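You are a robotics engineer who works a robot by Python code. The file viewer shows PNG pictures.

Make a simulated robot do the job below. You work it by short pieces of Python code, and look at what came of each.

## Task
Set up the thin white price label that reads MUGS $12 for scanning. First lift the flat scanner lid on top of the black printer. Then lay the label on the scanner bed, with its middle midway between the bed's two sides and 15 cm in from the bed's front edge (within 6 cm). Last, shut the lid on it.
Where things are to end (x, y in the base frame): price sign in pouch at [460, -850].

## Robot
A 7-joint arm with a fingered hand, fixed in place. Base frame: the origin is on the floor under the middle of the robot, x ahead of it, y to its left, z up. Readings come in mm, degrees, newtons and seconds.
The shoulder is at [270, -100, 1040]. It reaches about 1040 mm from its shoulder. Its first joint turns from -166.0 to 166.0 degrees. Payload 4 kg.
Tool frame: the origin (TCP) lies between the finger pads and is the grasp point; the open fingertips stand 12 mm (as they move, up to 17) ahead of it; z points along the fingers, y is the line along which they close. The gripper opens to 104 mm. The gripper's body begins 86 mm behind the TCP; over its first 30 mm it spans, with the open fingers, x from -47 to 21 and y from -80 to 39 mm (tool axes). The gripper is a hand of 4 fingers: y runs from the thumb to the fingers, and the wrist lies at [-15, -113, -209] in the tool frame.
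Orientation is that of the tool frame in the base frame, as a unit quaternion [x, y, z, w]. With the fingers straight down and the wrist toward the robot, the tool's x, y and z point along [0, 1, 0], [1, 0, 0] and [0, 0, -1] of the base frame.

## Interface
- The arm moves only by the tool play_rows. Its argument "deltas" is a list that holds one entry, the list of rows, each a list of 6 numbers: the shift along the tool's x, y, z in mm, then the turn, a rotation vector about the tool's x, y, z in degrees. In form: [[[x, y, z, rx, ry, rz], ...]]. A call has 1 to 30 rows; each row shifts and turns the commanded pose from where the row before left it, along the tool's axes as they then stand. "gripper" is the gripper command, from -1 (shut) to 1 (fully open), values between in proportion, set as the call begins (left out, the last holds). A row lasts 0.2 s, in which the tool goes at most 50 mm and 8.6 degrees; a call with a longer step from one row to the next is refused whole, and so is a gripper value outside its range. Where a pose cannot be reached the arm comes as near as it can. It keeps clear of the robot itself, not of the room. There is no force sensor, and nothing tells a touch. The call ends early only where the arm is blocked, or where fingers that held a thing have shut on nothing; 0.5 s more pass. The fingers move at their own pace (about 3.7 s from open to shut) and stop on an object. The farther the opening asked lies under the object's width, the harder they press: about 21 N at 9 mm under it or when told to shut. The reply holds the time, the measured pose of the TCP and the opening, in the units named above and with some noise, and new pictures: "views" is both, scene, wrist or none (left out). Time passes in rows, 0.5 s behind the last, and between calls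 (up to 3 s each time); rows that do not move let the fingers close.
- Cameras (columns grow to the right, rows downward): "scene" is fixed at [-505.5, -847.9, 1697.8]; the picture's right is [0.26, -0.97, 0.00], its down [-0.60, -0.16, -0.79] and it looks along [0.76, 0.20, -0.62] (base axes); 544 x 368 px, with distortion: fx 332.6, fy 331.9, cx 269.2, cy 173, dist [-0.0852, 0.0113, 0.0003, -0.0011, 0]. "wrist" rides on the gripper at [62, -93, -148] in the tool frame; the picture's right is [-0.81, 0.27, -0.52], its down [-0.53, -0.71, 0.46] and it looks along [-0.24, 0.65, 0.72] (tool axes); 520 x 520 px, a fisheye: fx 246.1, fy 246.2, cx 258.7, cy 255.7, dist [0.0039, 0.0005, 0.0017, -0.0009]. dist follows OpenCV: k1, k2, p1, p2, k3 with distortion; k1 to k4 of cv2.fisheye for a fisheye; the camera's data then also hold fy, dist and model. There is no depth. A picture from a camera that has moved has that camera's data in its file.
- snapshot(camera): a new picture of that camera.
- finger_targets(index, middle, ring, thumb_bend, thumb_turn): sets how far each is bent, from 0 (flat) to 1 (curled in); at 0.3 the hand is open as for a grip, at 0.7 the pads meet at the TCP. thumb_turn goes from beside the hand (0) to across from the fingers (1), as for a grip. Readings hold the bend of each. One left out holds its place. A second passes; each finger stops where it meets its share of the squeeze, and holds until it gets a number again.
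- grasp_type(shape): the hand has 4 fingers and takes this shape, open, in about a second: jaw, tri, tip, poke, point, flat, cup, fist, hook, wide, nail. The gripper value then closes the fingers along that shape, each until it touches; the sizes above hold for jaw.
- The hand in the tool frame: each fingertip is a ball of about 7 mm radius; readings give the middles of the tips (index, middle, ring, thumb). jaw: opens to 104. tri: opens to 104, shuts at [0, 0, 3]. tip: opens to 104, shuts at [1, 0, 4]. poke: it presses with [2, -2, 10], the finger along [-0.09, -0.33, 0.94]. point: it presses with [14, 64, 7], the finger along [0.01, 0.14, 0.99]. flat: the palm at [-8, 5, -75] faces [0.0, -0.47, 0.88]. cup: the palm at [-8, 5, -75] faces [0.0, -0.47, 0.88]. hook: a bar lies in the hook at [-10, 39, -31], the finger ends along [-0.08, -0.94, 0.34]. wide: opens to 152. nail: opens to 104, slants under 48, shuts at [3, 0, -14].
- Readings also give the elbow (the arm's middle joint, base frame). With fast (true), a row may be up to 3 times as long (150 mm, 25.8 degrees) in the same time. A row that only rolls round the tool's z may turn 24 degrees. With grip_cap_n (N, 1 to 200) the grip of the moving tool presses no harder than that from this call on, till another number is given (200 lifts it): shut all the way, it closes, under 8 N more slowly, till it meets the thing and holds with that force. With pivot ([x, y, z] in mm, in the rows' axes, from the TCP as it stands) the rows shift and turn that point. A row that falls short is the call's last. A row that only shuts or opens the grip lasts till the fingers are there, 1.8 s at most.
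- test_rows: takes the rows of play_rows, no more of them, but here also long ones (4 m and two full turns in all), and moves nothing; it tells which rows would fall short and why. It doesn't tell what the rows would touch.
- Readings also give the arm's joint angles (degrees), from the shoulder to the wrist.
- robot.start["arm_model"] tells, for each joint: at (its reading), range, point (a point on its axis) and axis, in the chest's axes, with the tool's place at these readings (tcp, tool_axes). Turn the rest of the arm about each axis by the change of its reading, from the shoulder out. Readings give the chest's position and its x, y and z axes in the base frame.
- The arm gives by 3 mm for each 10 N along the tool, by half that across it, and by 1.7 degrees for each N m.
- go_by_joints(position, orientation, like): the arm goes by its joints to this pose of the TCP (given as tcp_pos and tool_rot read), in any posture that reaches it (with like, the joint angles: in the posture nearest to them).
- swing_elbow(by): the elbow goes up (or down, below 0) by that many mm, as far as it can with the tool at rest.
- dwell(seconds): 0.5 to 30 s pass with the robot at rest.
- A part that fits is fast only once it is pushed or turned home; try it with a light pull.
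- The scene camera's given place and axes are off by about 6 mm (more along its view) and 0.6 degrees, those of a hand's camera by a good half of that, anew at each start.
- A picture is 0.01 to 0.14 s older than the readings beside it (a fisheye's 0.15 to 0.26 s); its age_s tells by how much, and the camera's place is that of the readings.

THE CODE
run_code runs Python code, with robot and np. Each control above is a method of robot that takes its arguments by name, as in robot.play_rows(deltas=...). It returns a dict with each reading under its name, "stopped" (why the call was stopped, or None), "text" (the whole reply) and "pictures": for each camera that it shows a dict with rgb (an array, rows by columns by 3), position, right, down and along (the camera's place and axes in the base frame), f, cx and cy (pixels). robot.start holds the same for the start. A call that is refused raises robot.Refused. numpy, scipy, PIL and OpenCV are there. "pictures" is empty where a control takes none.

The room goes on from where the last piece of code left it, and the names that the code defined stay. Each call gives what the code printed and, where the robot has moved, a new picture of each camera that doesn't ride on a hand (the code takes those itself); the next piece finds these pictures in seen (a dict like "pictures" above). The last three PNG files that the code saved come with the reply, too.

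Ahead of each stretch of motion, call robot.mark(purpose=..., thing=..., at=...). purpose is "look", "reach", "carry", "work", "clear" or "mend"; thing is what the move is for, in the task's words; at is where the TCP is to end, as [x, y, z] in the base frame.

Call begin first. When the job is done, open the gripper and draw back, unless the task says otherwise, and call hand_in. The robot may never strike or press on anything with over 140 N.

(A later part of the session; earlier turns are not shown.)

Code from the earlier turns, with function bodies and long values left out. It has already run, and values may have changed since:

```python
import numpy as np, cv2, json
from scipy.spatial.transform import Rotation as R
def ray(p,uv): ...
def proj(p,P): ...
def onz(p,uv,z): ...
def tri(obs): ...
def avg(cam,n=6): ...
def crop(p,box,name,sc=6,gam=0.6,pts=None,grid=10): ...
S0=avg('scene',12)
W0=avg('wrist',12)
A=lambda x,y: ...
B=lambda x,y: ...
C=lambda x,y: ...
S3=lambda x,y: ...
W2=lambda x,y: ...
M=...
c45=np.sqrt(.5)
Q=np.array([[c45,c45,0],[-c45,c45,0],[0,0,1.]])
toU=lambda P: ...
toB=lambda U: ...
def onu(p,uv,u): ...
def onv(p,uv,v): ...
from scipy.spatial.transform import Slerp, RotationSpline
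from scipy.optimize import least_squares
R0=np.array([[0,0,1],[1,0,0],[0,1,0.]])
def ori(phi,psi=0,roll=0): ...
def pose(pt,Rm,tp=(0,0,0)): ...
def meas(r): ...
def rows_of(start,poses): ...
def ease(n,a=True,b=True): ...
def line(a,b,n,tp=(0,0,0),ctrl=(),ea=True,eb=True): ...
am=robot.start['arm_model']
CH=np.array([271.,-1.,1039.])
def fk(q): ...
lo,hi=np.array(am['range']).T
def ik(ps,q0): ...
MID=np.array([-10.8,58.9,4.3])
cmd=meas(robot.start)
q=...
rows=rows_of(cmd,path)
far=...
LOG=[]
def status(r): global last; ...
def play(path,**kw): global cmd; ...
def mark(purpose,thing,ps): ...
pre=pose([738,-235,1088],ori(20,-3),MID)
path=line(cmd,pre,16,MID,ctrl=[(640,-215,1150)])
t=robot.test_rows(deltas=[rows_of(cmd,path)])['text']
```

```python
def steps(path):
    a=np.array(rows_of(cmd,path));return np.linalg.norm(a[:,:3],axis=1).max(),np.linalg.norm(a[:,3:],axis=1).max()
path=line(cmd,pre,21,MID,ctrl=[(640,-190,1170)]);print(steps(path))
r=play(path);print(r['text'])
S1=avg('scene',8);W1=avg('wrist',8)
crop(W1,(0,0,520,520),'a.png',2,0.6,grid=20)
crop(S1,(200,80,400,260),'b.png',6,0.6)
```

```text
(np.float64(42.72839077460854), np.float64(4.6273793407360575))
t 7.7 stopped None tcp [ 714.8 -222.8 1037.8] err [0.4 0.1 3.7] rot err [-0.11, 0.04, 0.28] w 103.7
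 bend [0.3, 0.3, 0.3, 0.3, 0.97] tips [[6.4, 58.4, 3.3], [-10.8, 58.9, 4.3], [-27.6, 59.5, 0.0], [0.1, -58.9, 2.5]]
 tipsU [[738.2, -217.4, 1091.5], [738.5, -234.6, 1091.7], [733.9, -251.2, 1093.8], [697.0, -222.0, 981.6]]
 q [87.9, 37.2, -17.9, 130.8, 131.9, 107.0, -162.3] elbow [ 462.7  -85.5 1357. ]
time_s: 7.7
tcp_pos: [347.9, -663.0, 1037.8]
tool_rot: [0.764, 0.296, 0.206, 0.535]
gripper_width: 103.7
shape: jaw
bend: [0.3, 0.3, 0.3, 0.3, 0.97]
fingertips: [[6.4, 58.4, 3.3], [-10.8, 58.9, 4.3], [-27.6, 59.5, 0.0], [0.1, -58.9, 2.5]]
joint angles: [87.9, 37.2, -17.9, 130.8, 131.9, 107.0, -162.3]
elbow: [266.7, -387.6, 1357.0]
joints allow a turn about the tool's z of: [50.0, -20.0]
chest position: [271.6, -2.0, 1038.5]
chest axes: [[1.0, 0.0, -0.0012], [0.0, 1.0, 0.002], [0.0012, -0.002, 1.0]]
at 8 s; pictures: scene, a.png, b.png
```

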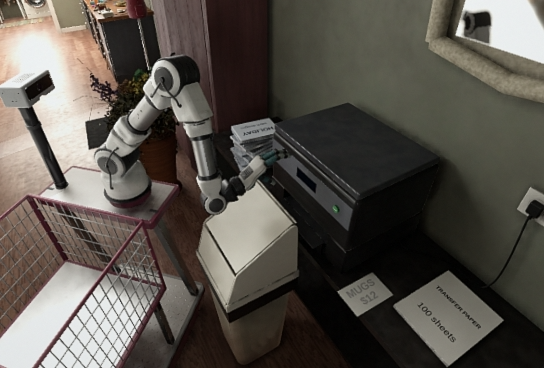

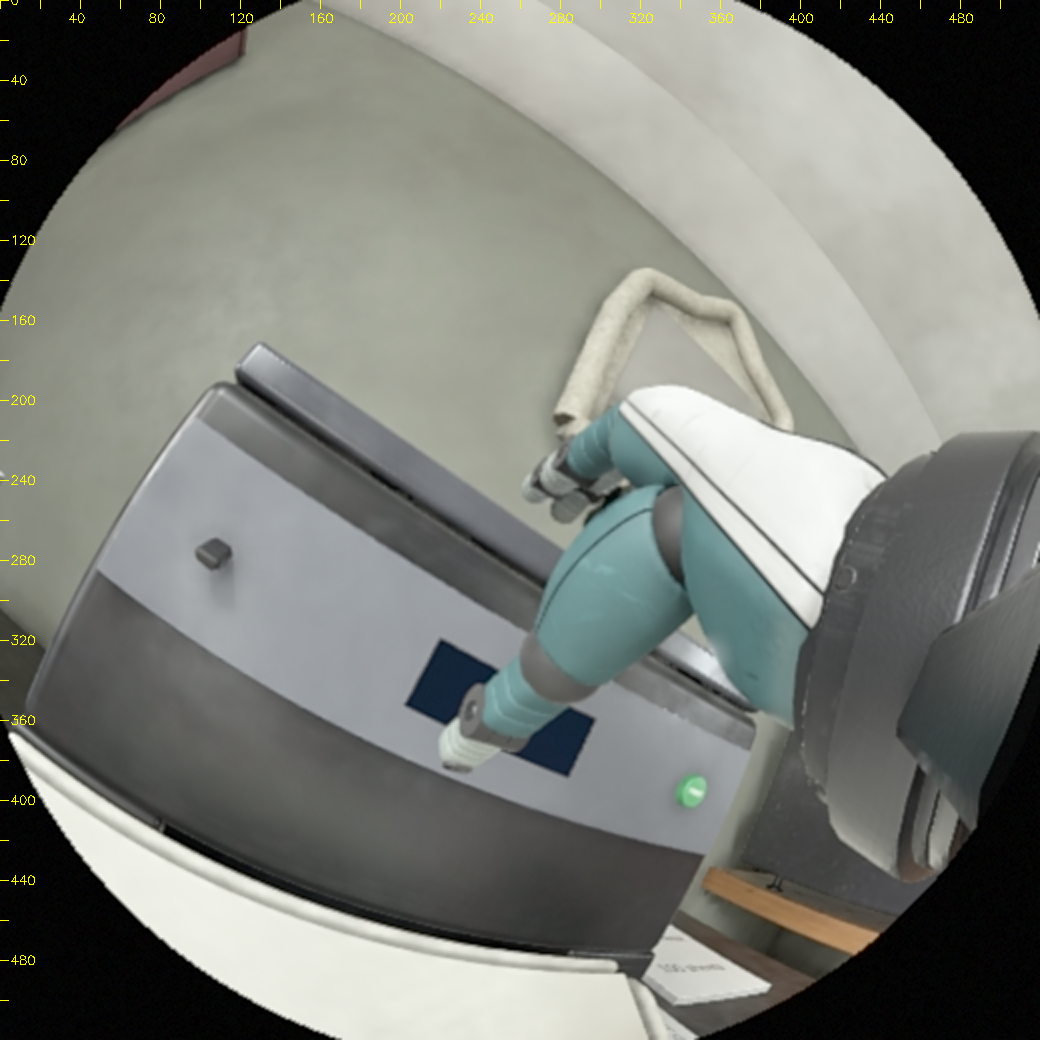

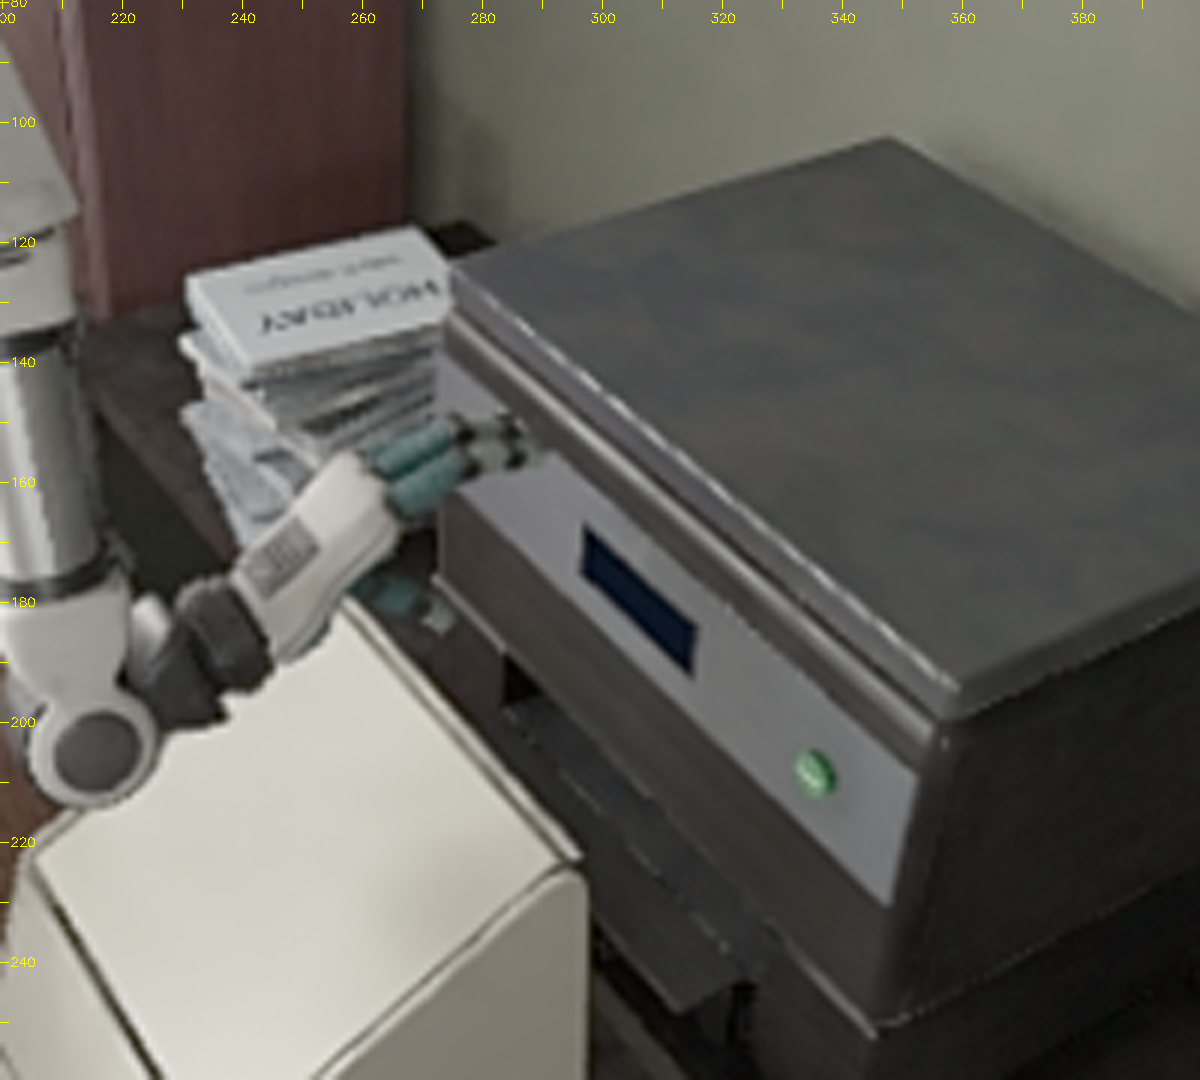

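```python
r1=last
crop(W1,(40,160,190,310),'a.png',8,0.6)
crop(W1,(190,220,400,440),'b.png',6,0.6)
tips=toB(meas(r1)[0]+np.array(r1['fingertips'])@meas(r1)[1].T)
print(proj(W1,tips),proj(S1,tips))
crop(S1,(250,135,310,195),'c.png',16,0.6,pts=proj(S1,tips))
for i in range(4):
    p=robot.snapshot(camera='wrist')['pictures']['wrist'];print(p['position'],p['along'].tolist())
```

```text
[[267.2 246. ]
 [281.6 256.2]
 [298.3 263.2]
 [229.6 374.4]] [[287.1 150.1]
 [290.  152.7]
 [291.7 155.1]
 [276.4 181.1]]
[ 277.5 -492.8 1001.5] [0.4262, -0.8316, 0.3561]
[ 277.5 -492.8 1001.5] [0.4262, -0.8316, 0.3561]
[ 277.5 -492.8 1001.5] [0.4262, -0.8316, 0.3561]
[ 277.5 -492.8 1001.5] [0.4262, -0.8316, 0.3561]
at 8 s; pictures: a.png, b.png, c.png
```

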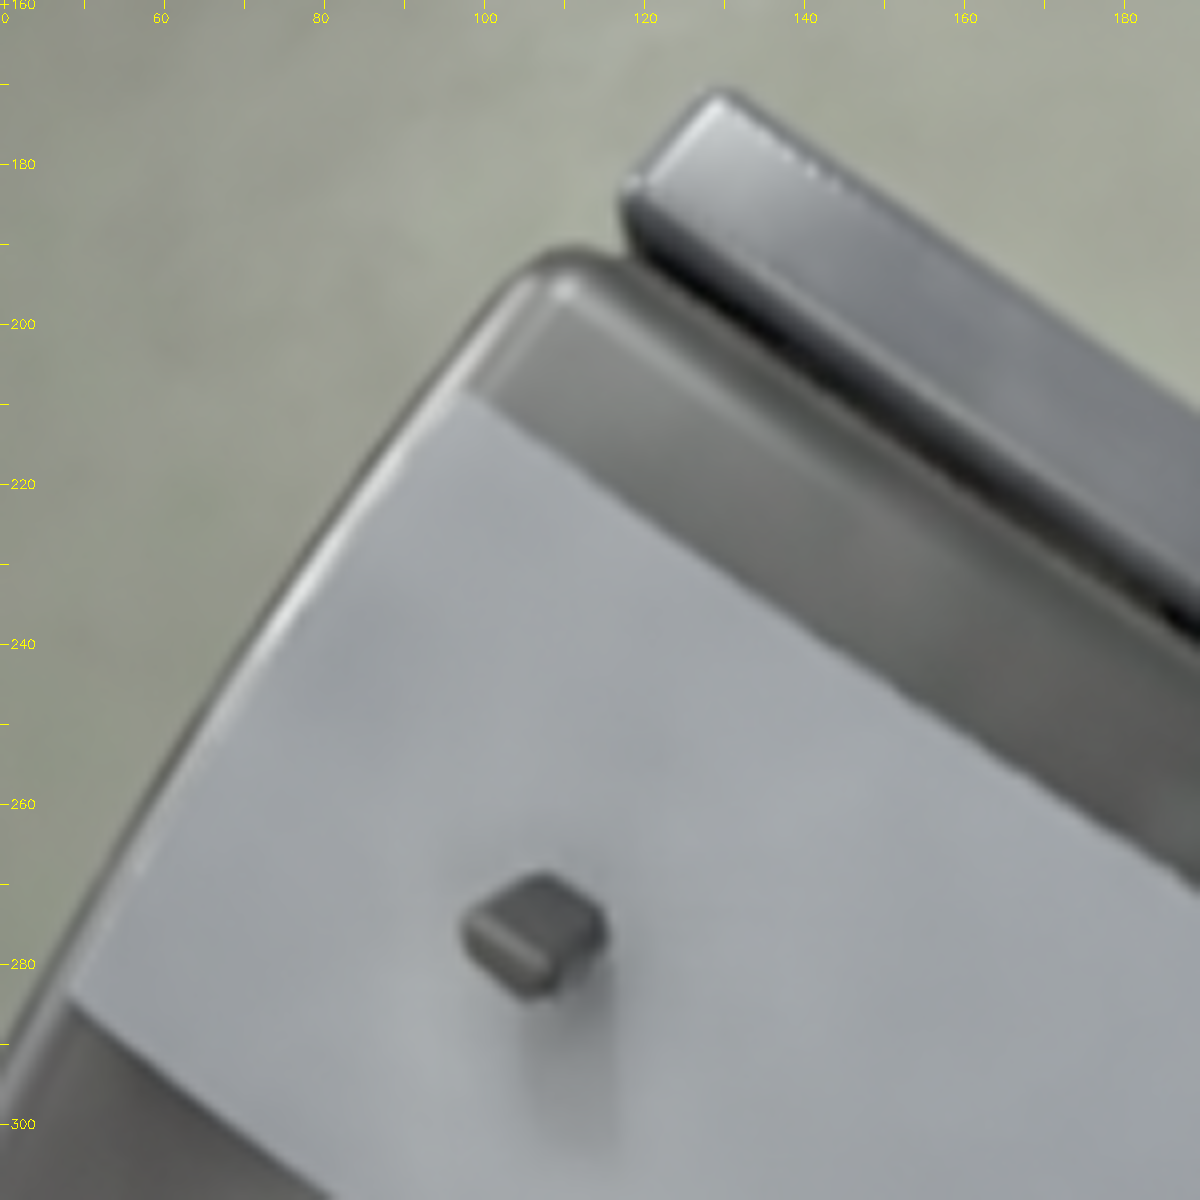

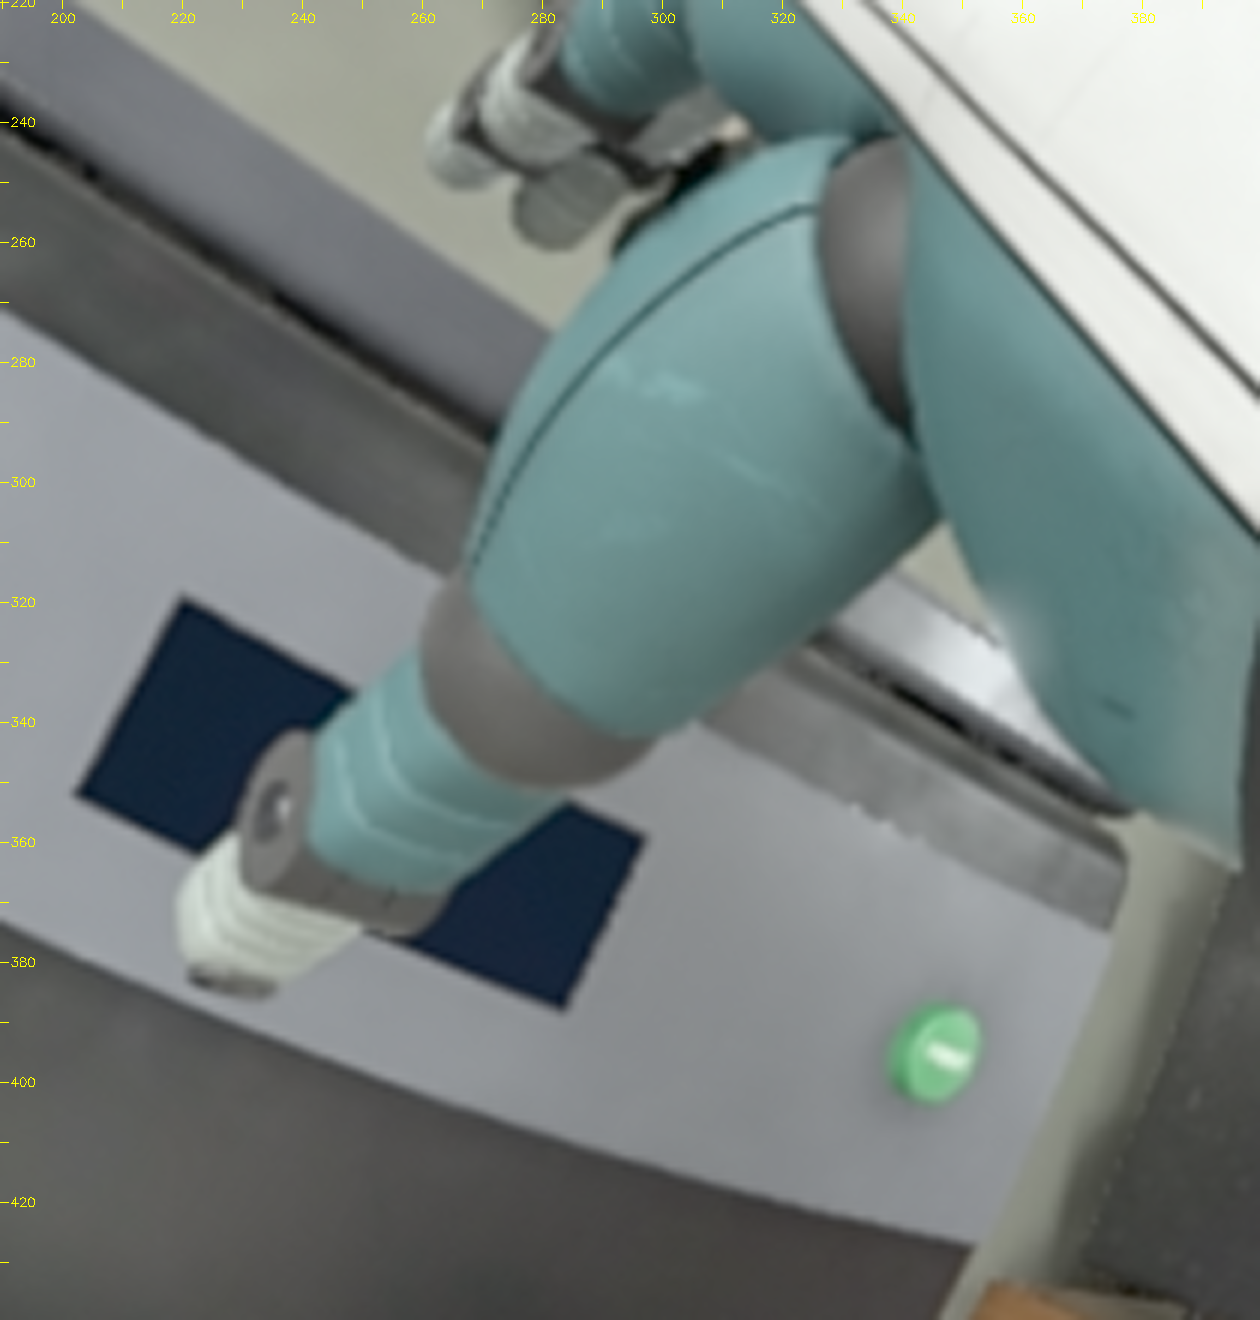

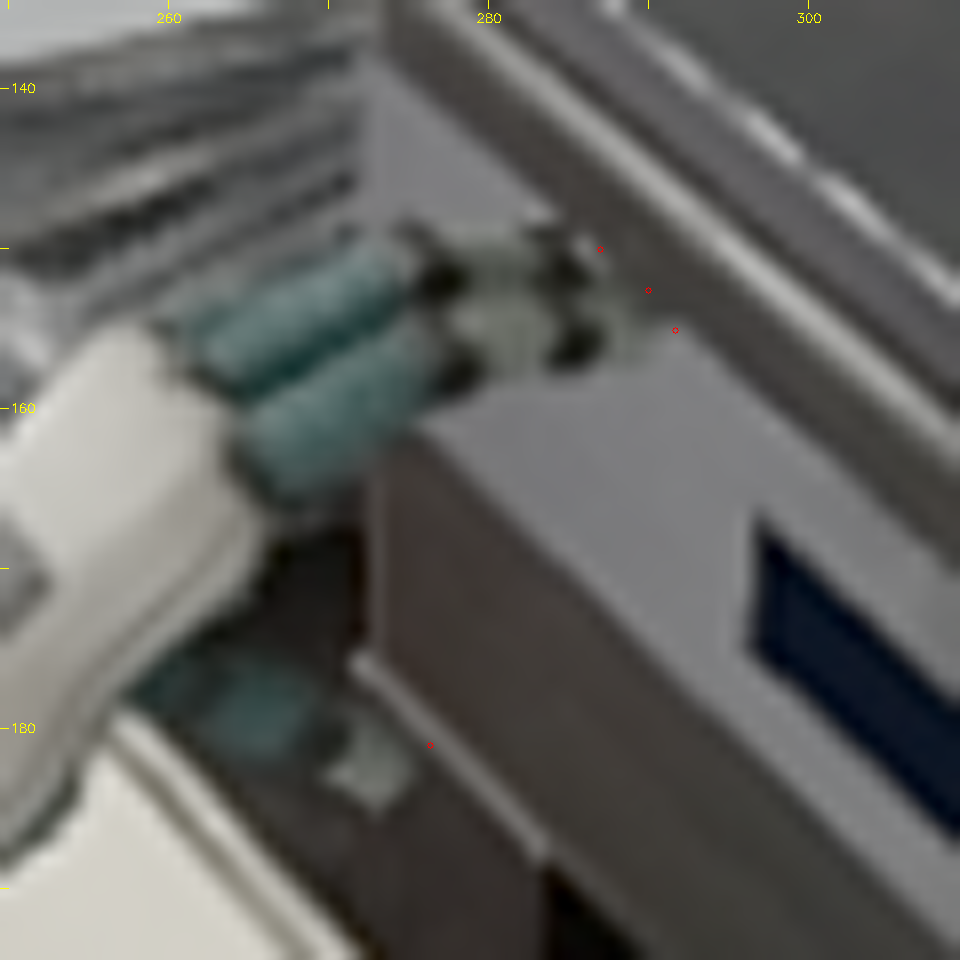

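```python
def mk(x0,y0,sc): return lambda x,y:(x0+(x+.5)/sc-.5,y0+(y+.5)/sc-.5)
D=mk(40,160,8);E=mk(190,220,6)
CAM={'S':S0,'W0':W0,'W1':W1}
OBS=[]
for k,(a,b) in M.items():
    if k in('paperFL','binFL','plug'):continue
    sg=0.4 if k.startswith(('disp','lab')) else 0.9
    OBS+= [('S',k,a,sg),('W0',k,b,sg)]
OBS+=[('W1','dispTL',E(181,594),.4),('W1','dispBL',E(74,795),.4),('W1','dispTR',E(648,836),.4),('W1','dispBR',E(566,1013),.4),('W1','green',E(945,1055),1),
('W1','panelTL',D(465,388),.7),('W1','panelBL',D(66,995),.7),('W1','panelTR',E(1113,932),.7),('W1','panelBR',E(977,1246),.7)]
KNOWN={}
t0=toB(meas(robot.start)[0]+np.array(robot.start['fingertips'])@meas(robot.start)[1].T)
for n,P,uv in [('i0',t0[0],(158.2,34)),('m0',t0[1],(164.5,34.5)),('r0',t0[2],(168,33.7)),('t0',t0[3],(138.5,45)),('t1',tips[3],(273.2,182.4)),('r1',tips[2],(288.5,156))]:
    KNOWN[n]=P;OBS.append(('S',n,uv,.7))
KNOWN['i1']=tips[0];KNOWN['m1']=tips[1]
OBS+=[('W1','i1',(267.3,244.5),1.5),('W1','m1',(281.6,254.7),1.5),('W1','t1',(229.5,375),2)]
def adj(p,x):
    p=dict(p);Mx=np.stack([p['right'],p['down'],p['along']],1)
    p['position']=p['position']+Mx@x[:3];Mx=Mx@R.from_rotvec(x[3:],degrees=True).as_matrix()
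    p['right'],p['down'],p['along']=Mx.T;return p
def bundle():
    global XS,XW,PT,CA
    names=sorted({o[1] for o in OBS}-set(KNOWN));ws=[c for c in CAM if c!='S']
    X0=[tri([(CAM[c],uv) for c,k,uv,s in OBS if k==n])[0] for n in names];nw=len(ws)
    def un(x):
        cams={'S':adj(S0,x[:6])}
        for i,c in enumerate(ws):cams[c]=adj(CAM[c],x[6:12]+x[12+6*i:18+6*i])
        P=dict(zip(names,x[12+6*nw:].reshape(-1,3)));P.update(KNOWN);return cams,P
    def f(x):
        cams,P=un(x);r=[x[:3]/6,x[3:6]/.6,x[6:9]/3,x[9:12]/.35,(x[12:12+6*nw].reshape(-1,6)/[.5,.5,.5,.12,.12,.12]).ravel()]
        for c in cams:
            o=[o for o in OBS if o[0]==c]
            r.append(((proj(cams[c],[P[a[1]] for a in o])-np.array([a[2] for a in o]))/np.array([a[3] for a in o])[:,None]).ravel())
        r.append([(P[a][2]-P[b][2])/.3 for a,b in [('dispTL','dispTR'),('dispBL','dispBR'),('panelTL','panelTR'),('panelBL','panelBR'),('labFL','labFR'),('labFL','labBR')]])
        r.append([(P[a][i]-P[b][i])/.3 for a,b in [('dispTL','dispBL'),('dispTR','dispBR'),('panelTL','panelBL'),('panelTR','panelBR')] for i in (0,1)])
        return np.concatenate(r)
    s=least_squares(f,np.r_[np.zeros(12+6*nw),np.ravel(X0)],loss='soft_l1')
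    CA,PT=un(s.x);XS=s.x[:6];XW=s.x[6:12];print('S',XS.round(2).tolist(),'W',XW.round(2).tolist(),'rms',np.sqrt(np.mean(s.fun**2)))
    for n in names:print(n,toU(PT[n]))
bundle()
for u in (780,785,790,795):
    print(u)
    for n,c,px in [('top W1','W1',D(745,95)),('top W1','W1',D(1195,410)),('top W1','W1',E(550,328)),('top W1','W1',E(950,607)),('facebot W1','W1',D(900,385)),('facebot','W1',E(400,368)),('bodytop W1','W1',D(900,440)),('bodytop','W1',E(400,390)),('top W0','W0',C(443,228)),('top W0','W0',C(600,610)),('bot W0','W0',C(560,620)),('top S','S',A(400,435)),('bot S','S',A(400,480))]:
        print('  ',n,onu(CA[c],px,u))
```

```text
S [2.02, -0.06, 2.68, 0.18, 0.37, 0.08] W [-0.87, 1.13, 1.44, -0.15, 0.44, -0.17] rms 0.49130035431084906
binBL [708.8 -81.6 898.5]
binBR [ 706.2 -353.8  902.3]
binFR [ 477.1 -353.   775.7]
dispBL [ 786.4 -226.4  978.5]
dispBR [ 785.4 -333.9  978.5]
dispTL [ 786.4 -226.4 1017. ]
dispTR [ 785.4 -333.9 1017. ]
green [ 781.1 -440.2  998.2]
holBL [960.4 257.8 928.2]
holFL [768.2 275.4 932.1]
labBR [ 887.4 -659.7  745.8]
labFL [ 735.2 -553.7  745.8]
labFR [ 732.7 -657.   745.8]
lidBRtop [1146.8 -502.2 1098.7]
lidFLbot [ 800.9  -57.3 1073.8]
lidFLtop [ 802.5  -54.3 1095.5]
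lidFRtop [ 797.9 -502.6 1100.1]
panelBL [789.6 -61.3 952.8]
panelBR [ 788.6 -498.5  952.8]
panelTL [ 789.7  -61.4 1043. ]
panelTR [ 788.6 -498.5 1043. ]
paperBR [1102.7 -912.1  759.2]
paperFR [ 839.8 -902.7  760.8]
standL [440.5  76.4 860.4]
standR [294.2 -70.1 859.6]
780
   top W1 [ 780.   -69.9 1091.9]
   top W1 [ 780.  -142.4 1091.6]
   top W1 [ 780.  -262.8 1091.8]
   top W1 [ 780.  -383.1 1090.8]
   facebot W1 [ 780.  -110.4 1072.4]
   facebot [ 780.  -240.  1069.6]
   bodytop W1 [ 780.  -114.5 1066.7]
   bodytop [ 780.  -241.9 1066.3]
   top W0 [ 780.   -49.4 1119. ]
   top W0 [ 780.  -242.9 1117. ]
   bot W0 [ 780.  -247.9 1091.1]
   top S [ 780.  -353.2 1118.2]
   bot S [ 780.  -357.3 1092.9]
785
   top W1 [ 785.   -68.1 1093.9]
   top W1 [ 785.  -142.2 1093.5]
   top W1 [ 785.  -265.1 1093.7]
   top W1 [ 785.  -388.  1092.8]
   facebot W1 [ 785.  -109.5 1074. ]
   facebot [ 785.  -241.9 1071.1]
   bodytop W1 [ 785.  -113.7 1068.2]
   bodytop [ 785.  -243.8 1067.7]
   top W0 [ 785.   -50.5 1114. ]
   top W0 [ 785.  -246.2 1111.9]
   bot W0 [ 785.  -251.3 1085.7]
   top S [ 785.  -347.6 1112.8]
   bot S [ 785.  -351.7 1087.3]
790
   top W1 [ 790.   -66.4 1095.8]
   top W1 [ 790.  -142.  1095.5]
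   top W1 [ 790.  -267.5 1095.7]
   top W1 [ 790.  -392.9 1094.7]
   facebot W1 [ 790.  -108.5 1075.5]
   facebot [ 790.  -243.8 1072.6]
   bodytop W1 [ 790.  -112.9 1069.6]
   bodytop [ 790.  -245.7 1069.1]
   top W0 [ 790.   -51.5 1108.9]
   top W0 [ 790.  -249.4 1106.8]
   bot W0 [ 790.  -254.6 1080.4]
   top S [ 790.  -342.  1107.4]
   bot S [ 790.  -346.1 1081.6]
795
   top W1 [ 795.   -64.6 1097.8]
   top W1 [ 795.  -141.8 1097.4]
   top W1 [ 795.  -269.9 1097.6]
   top W1 [ 795.  -397.9 1096.6]
   facebot W1 [ 795.  -107.6 1077. ]
   facebot [ 795.  -245.6 1074.1]
   bodytop W1 [ 795.  -112.1 1071. ]
   bodytop [ 795.  -247.6 1070.5]
   top W0 [ 795.   -52.6 1103.9]
   top W0 [ 795.  -252.7 1101.7]
   bot W0 [ 795.  -257.9 1075. ]
   top S [ 795.  -336.3 1102. ]
   bot S [ 795.  -340.5 1076. ]
at 8 s; pictures: none, as the robot has not moved
```

```python
cmd=meas(r1)
a=pose([785,-235,1087],ori(20,-3),MID);b=pose([795,-235,1087],ori(20,-3),MID)
path=line(cmd,a,4,MID)+line(a,b,3,MID,ea=False)
r=play(path)
def look(n=6):
    return adj(avg('scene',n),XS),adj(avg('wrist',n),XW)
S2,W2_=look()
crop(W2_,(130,150,370,390),'a.png',5,0.6)
crop(S2,(250,90,450,230),'b.png',6,0.6)
```

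```text
t 9.6 stopped None tcp [ 766.1 -223.9 1034.7] err [-5.3 -0.9  1.6] rot err [0.3, -1.1, -0.6] w 102.2
 bend [0.3, 0.32, 0.3, 0.3, 0.97] tips [[6.4, 58.4, 3.3], [-10.8, 56.9, 4.2], [-27.6, 59.5, 0.0], [0.1, -58.9, 2.5]]
 tipsU [[788.5, -219.2, 1088.9], [787.8, -236.4, 1087.1], [783.6, -253.0, 1090.8], [749.4, -222.4, 978.2]]
 q [84.8, 39.5, -14.5, 125.9, 138.8, 103.5, -161.6] elbow [ 485.3  -80.8 1342.5]
at 10 s; pictures: scene, a.png, b.png
```

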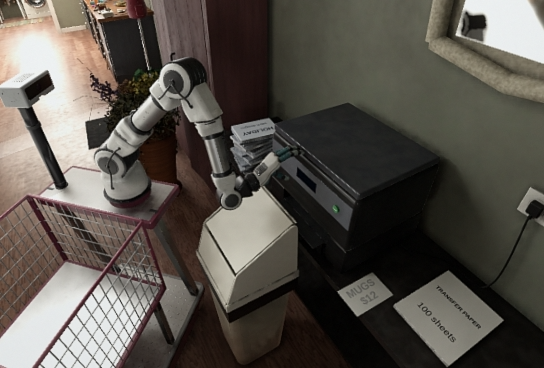

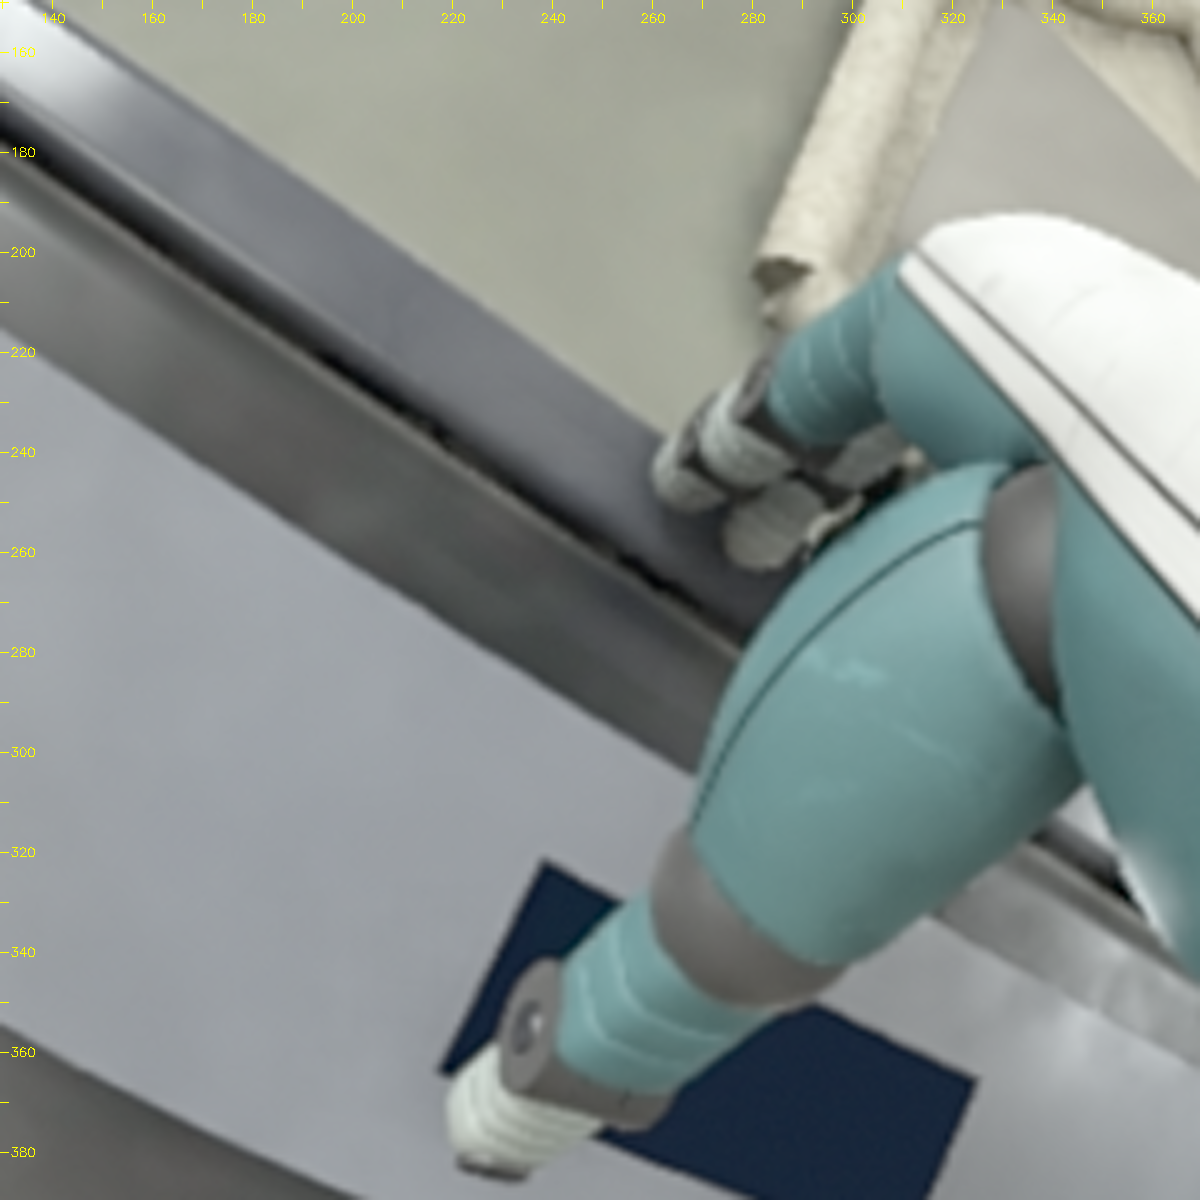

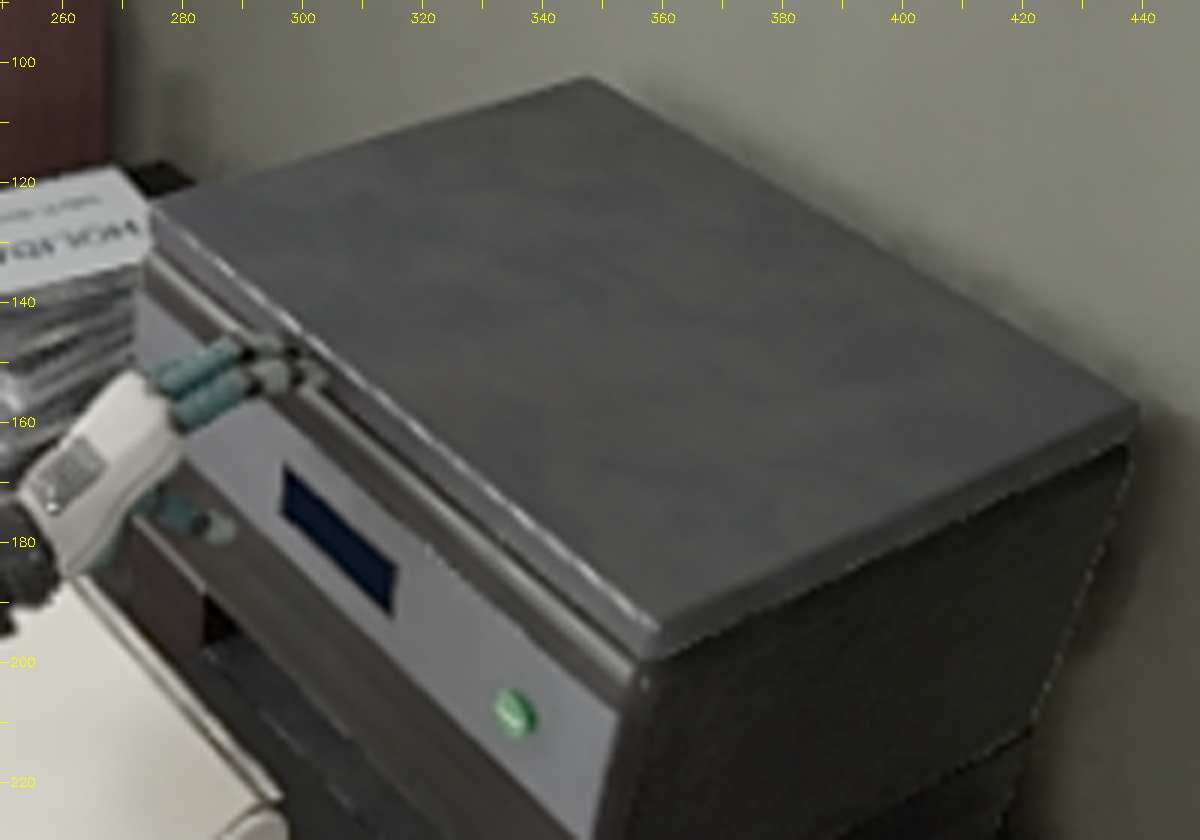

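```python
H=np.array([1147.,1085.])
def lidpt(th,rad,off,v,H=None):
    H=globals()['H'] if H is None else H
    t=np.radians(th);return np.array([H[0]-rad*np.cos(t)+off*np.sin(t),v,H[1]+rad*np.sin(t)+off*np.cos(t)])
path=[pose(lidpt(10*t,352,2,-235),ori(20-6*t,-3),MID) for t in ease(8)]
t=robot.test_rows(deltas=[rows_of(cmd,path)])['text'];print(t)
if t.startswith('every'):
    mark('work','scanner lid',pose(lidpt(75,352,2,-235),ori(20,-3),MID))
    r=play(path)
    S3_,W3=look()
    crop(W3,(0,0,520,520),'a.png',2,0.6,grid=20)
    crop(S3_,(250,70,450,230),'b.png',6,0.6)
```

```text
every row is in reach
fingertips at the last pose, as now bent (base frame): [[410.0, -720.0, 1146.0], [398.0, -732.0, 1145.0], [383.0, -741.0, 1148.0], [387.0, -702.0, 1033.0]]
t 11.7 stopped None tcp [ 780.  -224.2 1089.6] err [-2.9 -1.  -2.4] rot err [0.13, -0.96, -0.4] w 97.9
 bend [0.33, 0.29, 0.3, 0.3, 0.97] tips [[5.8, 54.9, 4.7], [-10.9, 61.1, 4.2], [-27.6, 59.5, 0.0], [0.1, -58.9, 2.5]]
 tipsU [[797.3, -219.6, 1142.0], [797.2, -236.3, 1148.1], [791.8, -252.8, 1147.5], [769.2, -223.3, 1031.7]]
 q [84.2, 35.6, -13.4, 124.0, 141.7, 103.4, -158.8] elbow [ 470.   -64.3 1361.3]
at 12 s; pictures: scene, a.png, b.png
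```

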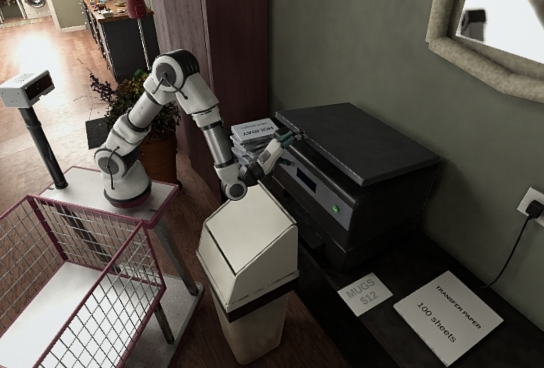

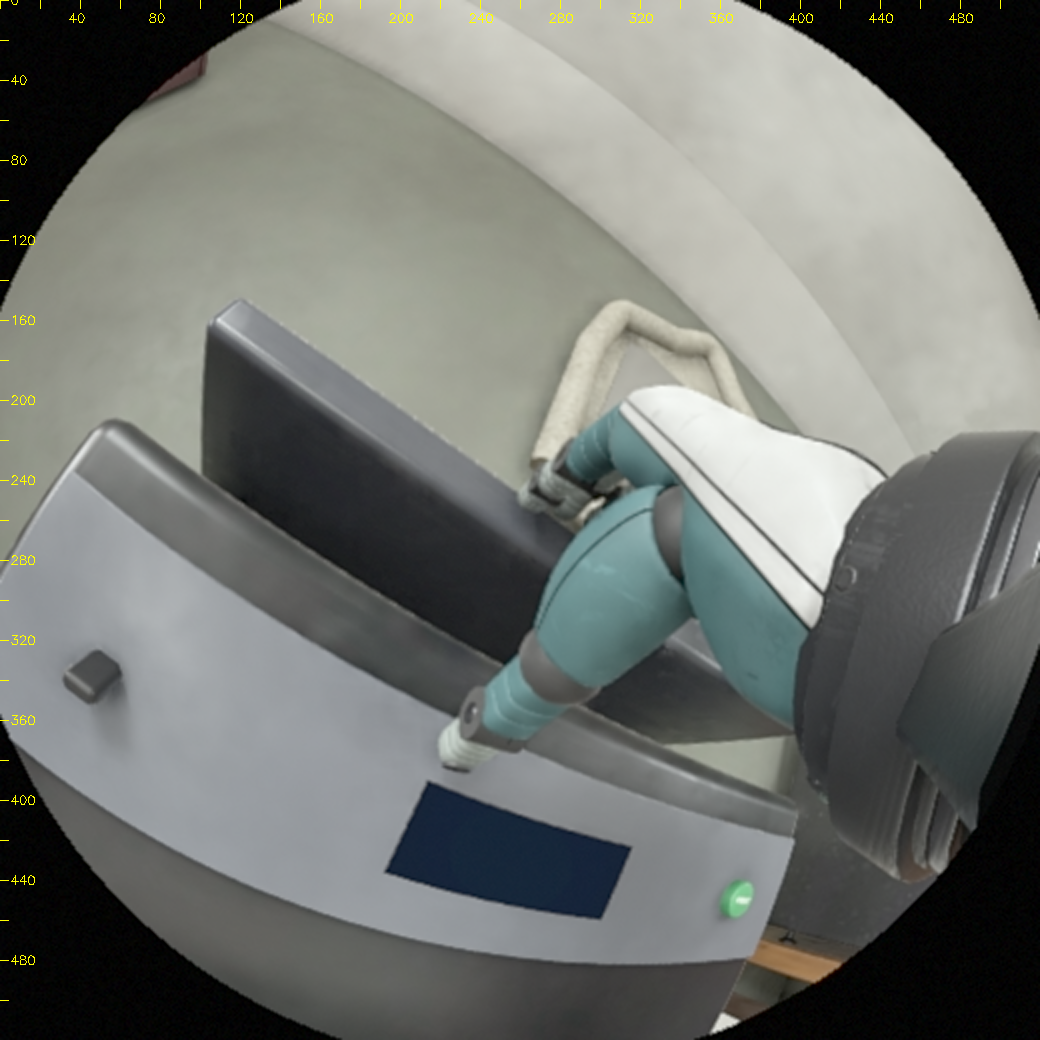

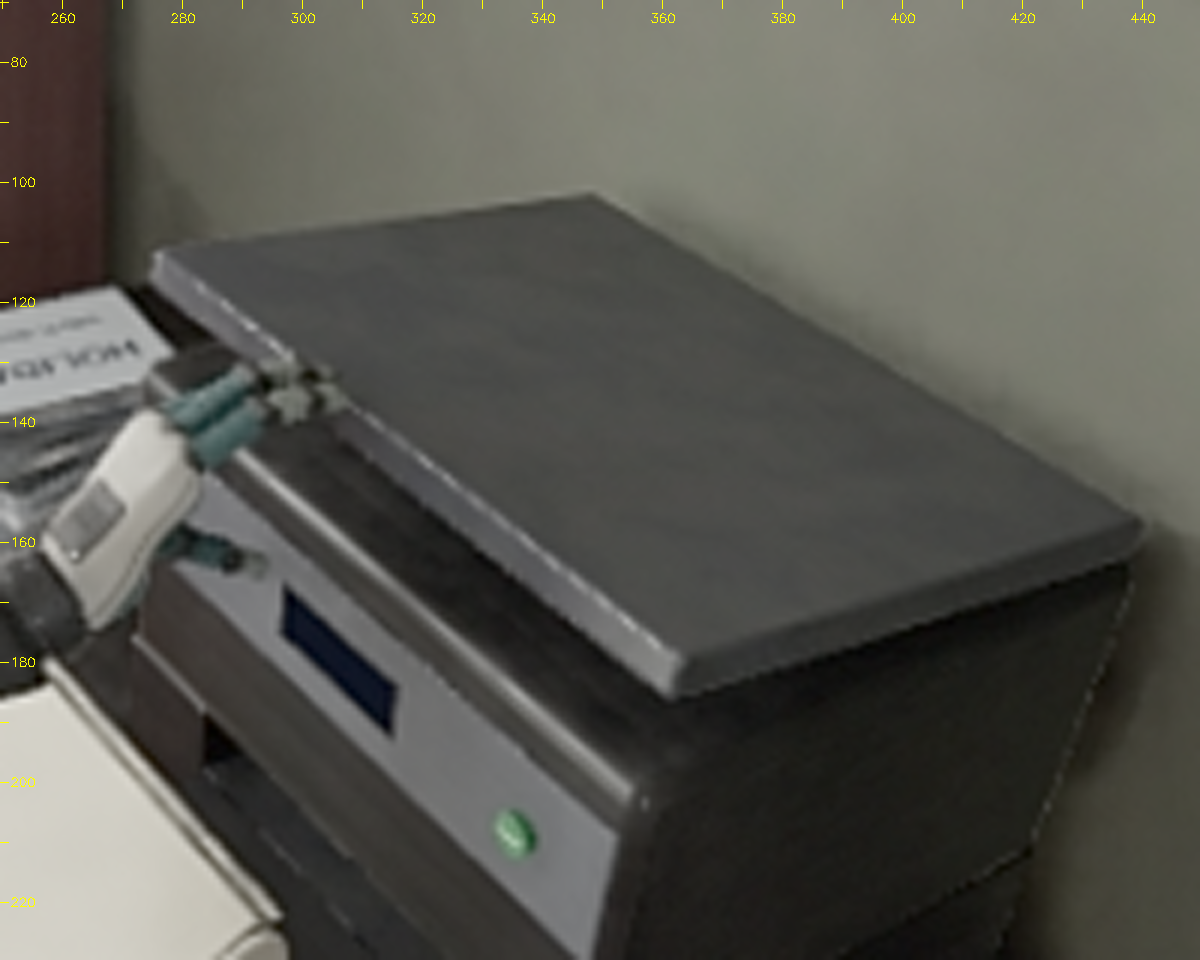

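```python
F=mk(250,70,6)
print('FR top',onv(S3_,F(684,657),-502.5),'FR bot',onv(S3_,F(677,699),-502.5),'BR top',onv(S3_,F(1146,522),-502.5),'BRbot',onv(S3_,F(1133,562),-502.5))
print('closed FR top',onv(S3_,A(630,622),-502.5),'FR bot',onv(S3_,A(622,662),-502.5),'BR top',onv(S3_,A(1110,405),-502.5),'BRbot',onv(S3_,A(1102,442),-502.5))
for px in [(420,421),(500,480)]:print('top',onu(W3,W2(*px),801))
for px in [(420,465),(500,520)]:print('bot',onu(W3,W2(*px),798))
crop(W3,(220,200,330,310),'a.png',10,0.6)
crop(S3_,(265,105,325,165),'b.png',16,0.6)
```

```text
FR top [ 801.8 -502.5 1149.2] FR bot [ 803.5 -502.5 1124.2] BR top [1151.  -502.5 1098.7] BRbot [1153.4 -502.5 1071.2]
closed FR top [ 798.7 -502.5 1100.7] FR bot [ 799.6 -502.5 1075.7] BR top [1145.9 -502.5 1098.5] BRbot [1152.3 -502.5 1071.6]
top [ 801. -162. 1143.]
top [ 801.  -205.8 1142.3]
bot [ 798.  -171.9 1124.2]
bot [ 798.  -213.  1124.4]
at 12 s; pictures: a.png, b.png
```

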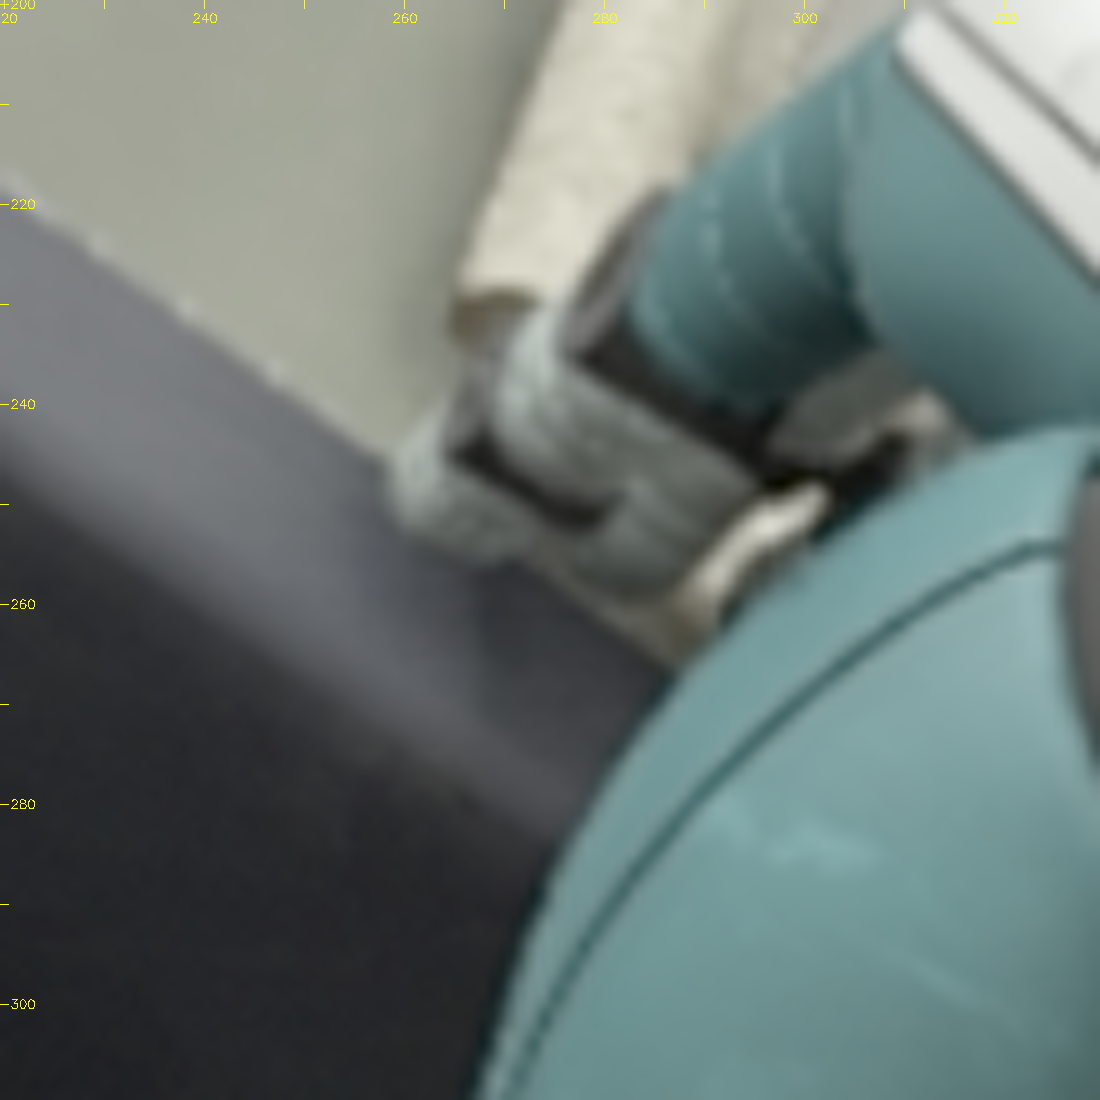

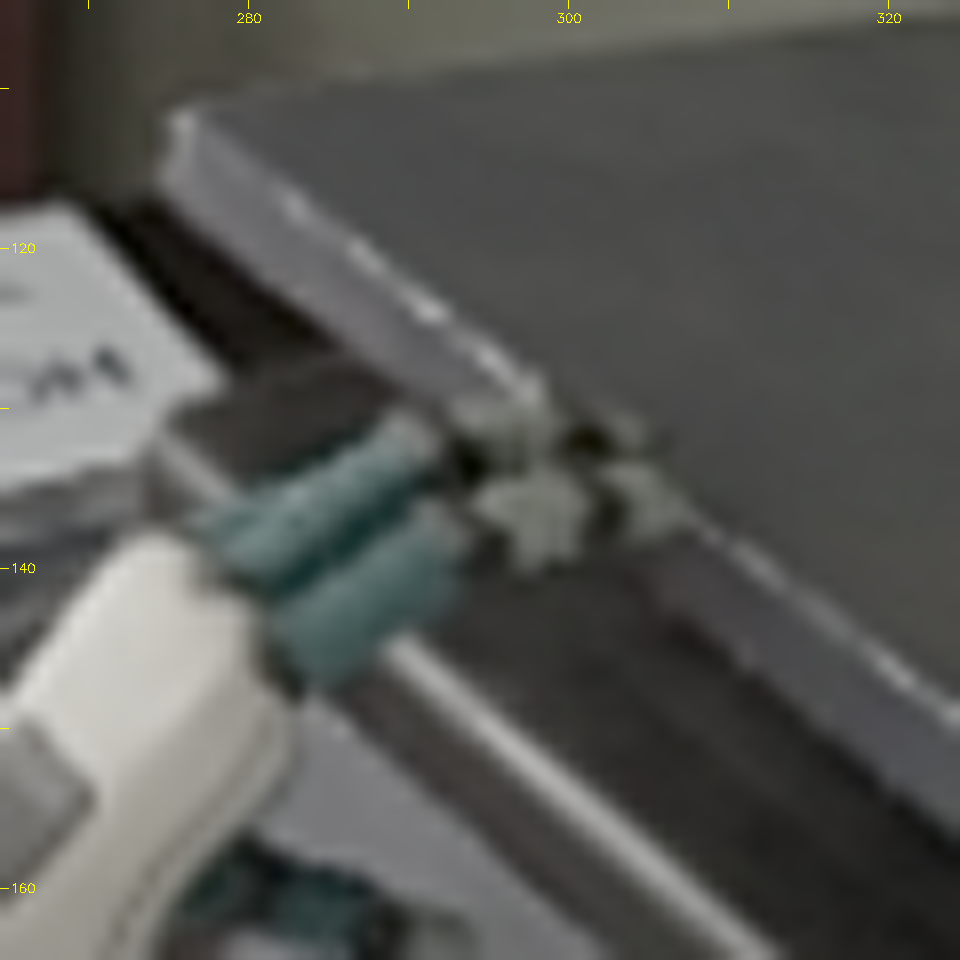

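```python
a=(cmd[0]+np.array([-1.2,0,-7]),cmd[1])
r=play(line(cmd,a,2))
S4,W4=look()
def edge_profile(p,u,v,z0,z1,st=.5):
    zs=np.arange(z0,z1,st);out=[]
    for dv in np.linspace(-15,15,7):
        px=proj(p,toB(np.c_[np.full(len(zs),u),np.full(len(zs),v+dv),zs])).astype(np.float32)
        out.append(cv2.remap(p['rgb'].mean(2).astype(np.float32),px[:,0:1],px[:,1:2],cv2.INTER_LINEAR)[:,0])
    g=np.gradient(np.mean(out,0));return zs[np.argmax(g)]
for p in (W3,W4):print([edge_profile(p,802,v,1130,1160) for v in (-100,-150,-185)])
print(np.abs(S4['rgb']-S3_['rgb'])[150:190,330:400].mean())
crop(W4,(130,130,370,370),'a.png',4,0.6)
crop(S4,(250,70,450,230),'b.png',6,0.6)
```

```text
t 12.6 stopped None tcp [ 778.1 -224.4 1084.3] err [-3.6 -1.2 -0.7] rot err [0.14, -0.88, -0.59] w 101.4
 bend [0.3, 0.32, 0.3, 0.3, 0.97] tips [[6.2, 57.9, 2.5], [-11.0, 56.1, 3.5], [-27.6, 59.5, 0.0], [0.4, -59.9, 1.4]]
 tipsU [[794.0, -219.4, 1140.1], [793.5, -236.6, 1138.1], [789.8, -253.0, 1142.2], [765.9, -223.1, 1025.6]]
 q [85.1, 36.2, -12.2, 124.1, 141.5, 103.8, -159.9] elbow [ 471.5  -70.9 1360.2]
[np.float64(1142.5), np.float64(1143.0), np.float64(1143.0)]
[np.float64(1135.5), np.float64(1135.5), np.float64(1135.5)]
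6.297956349206349
at 13 s; pictures: scene, a.png, b.png
```

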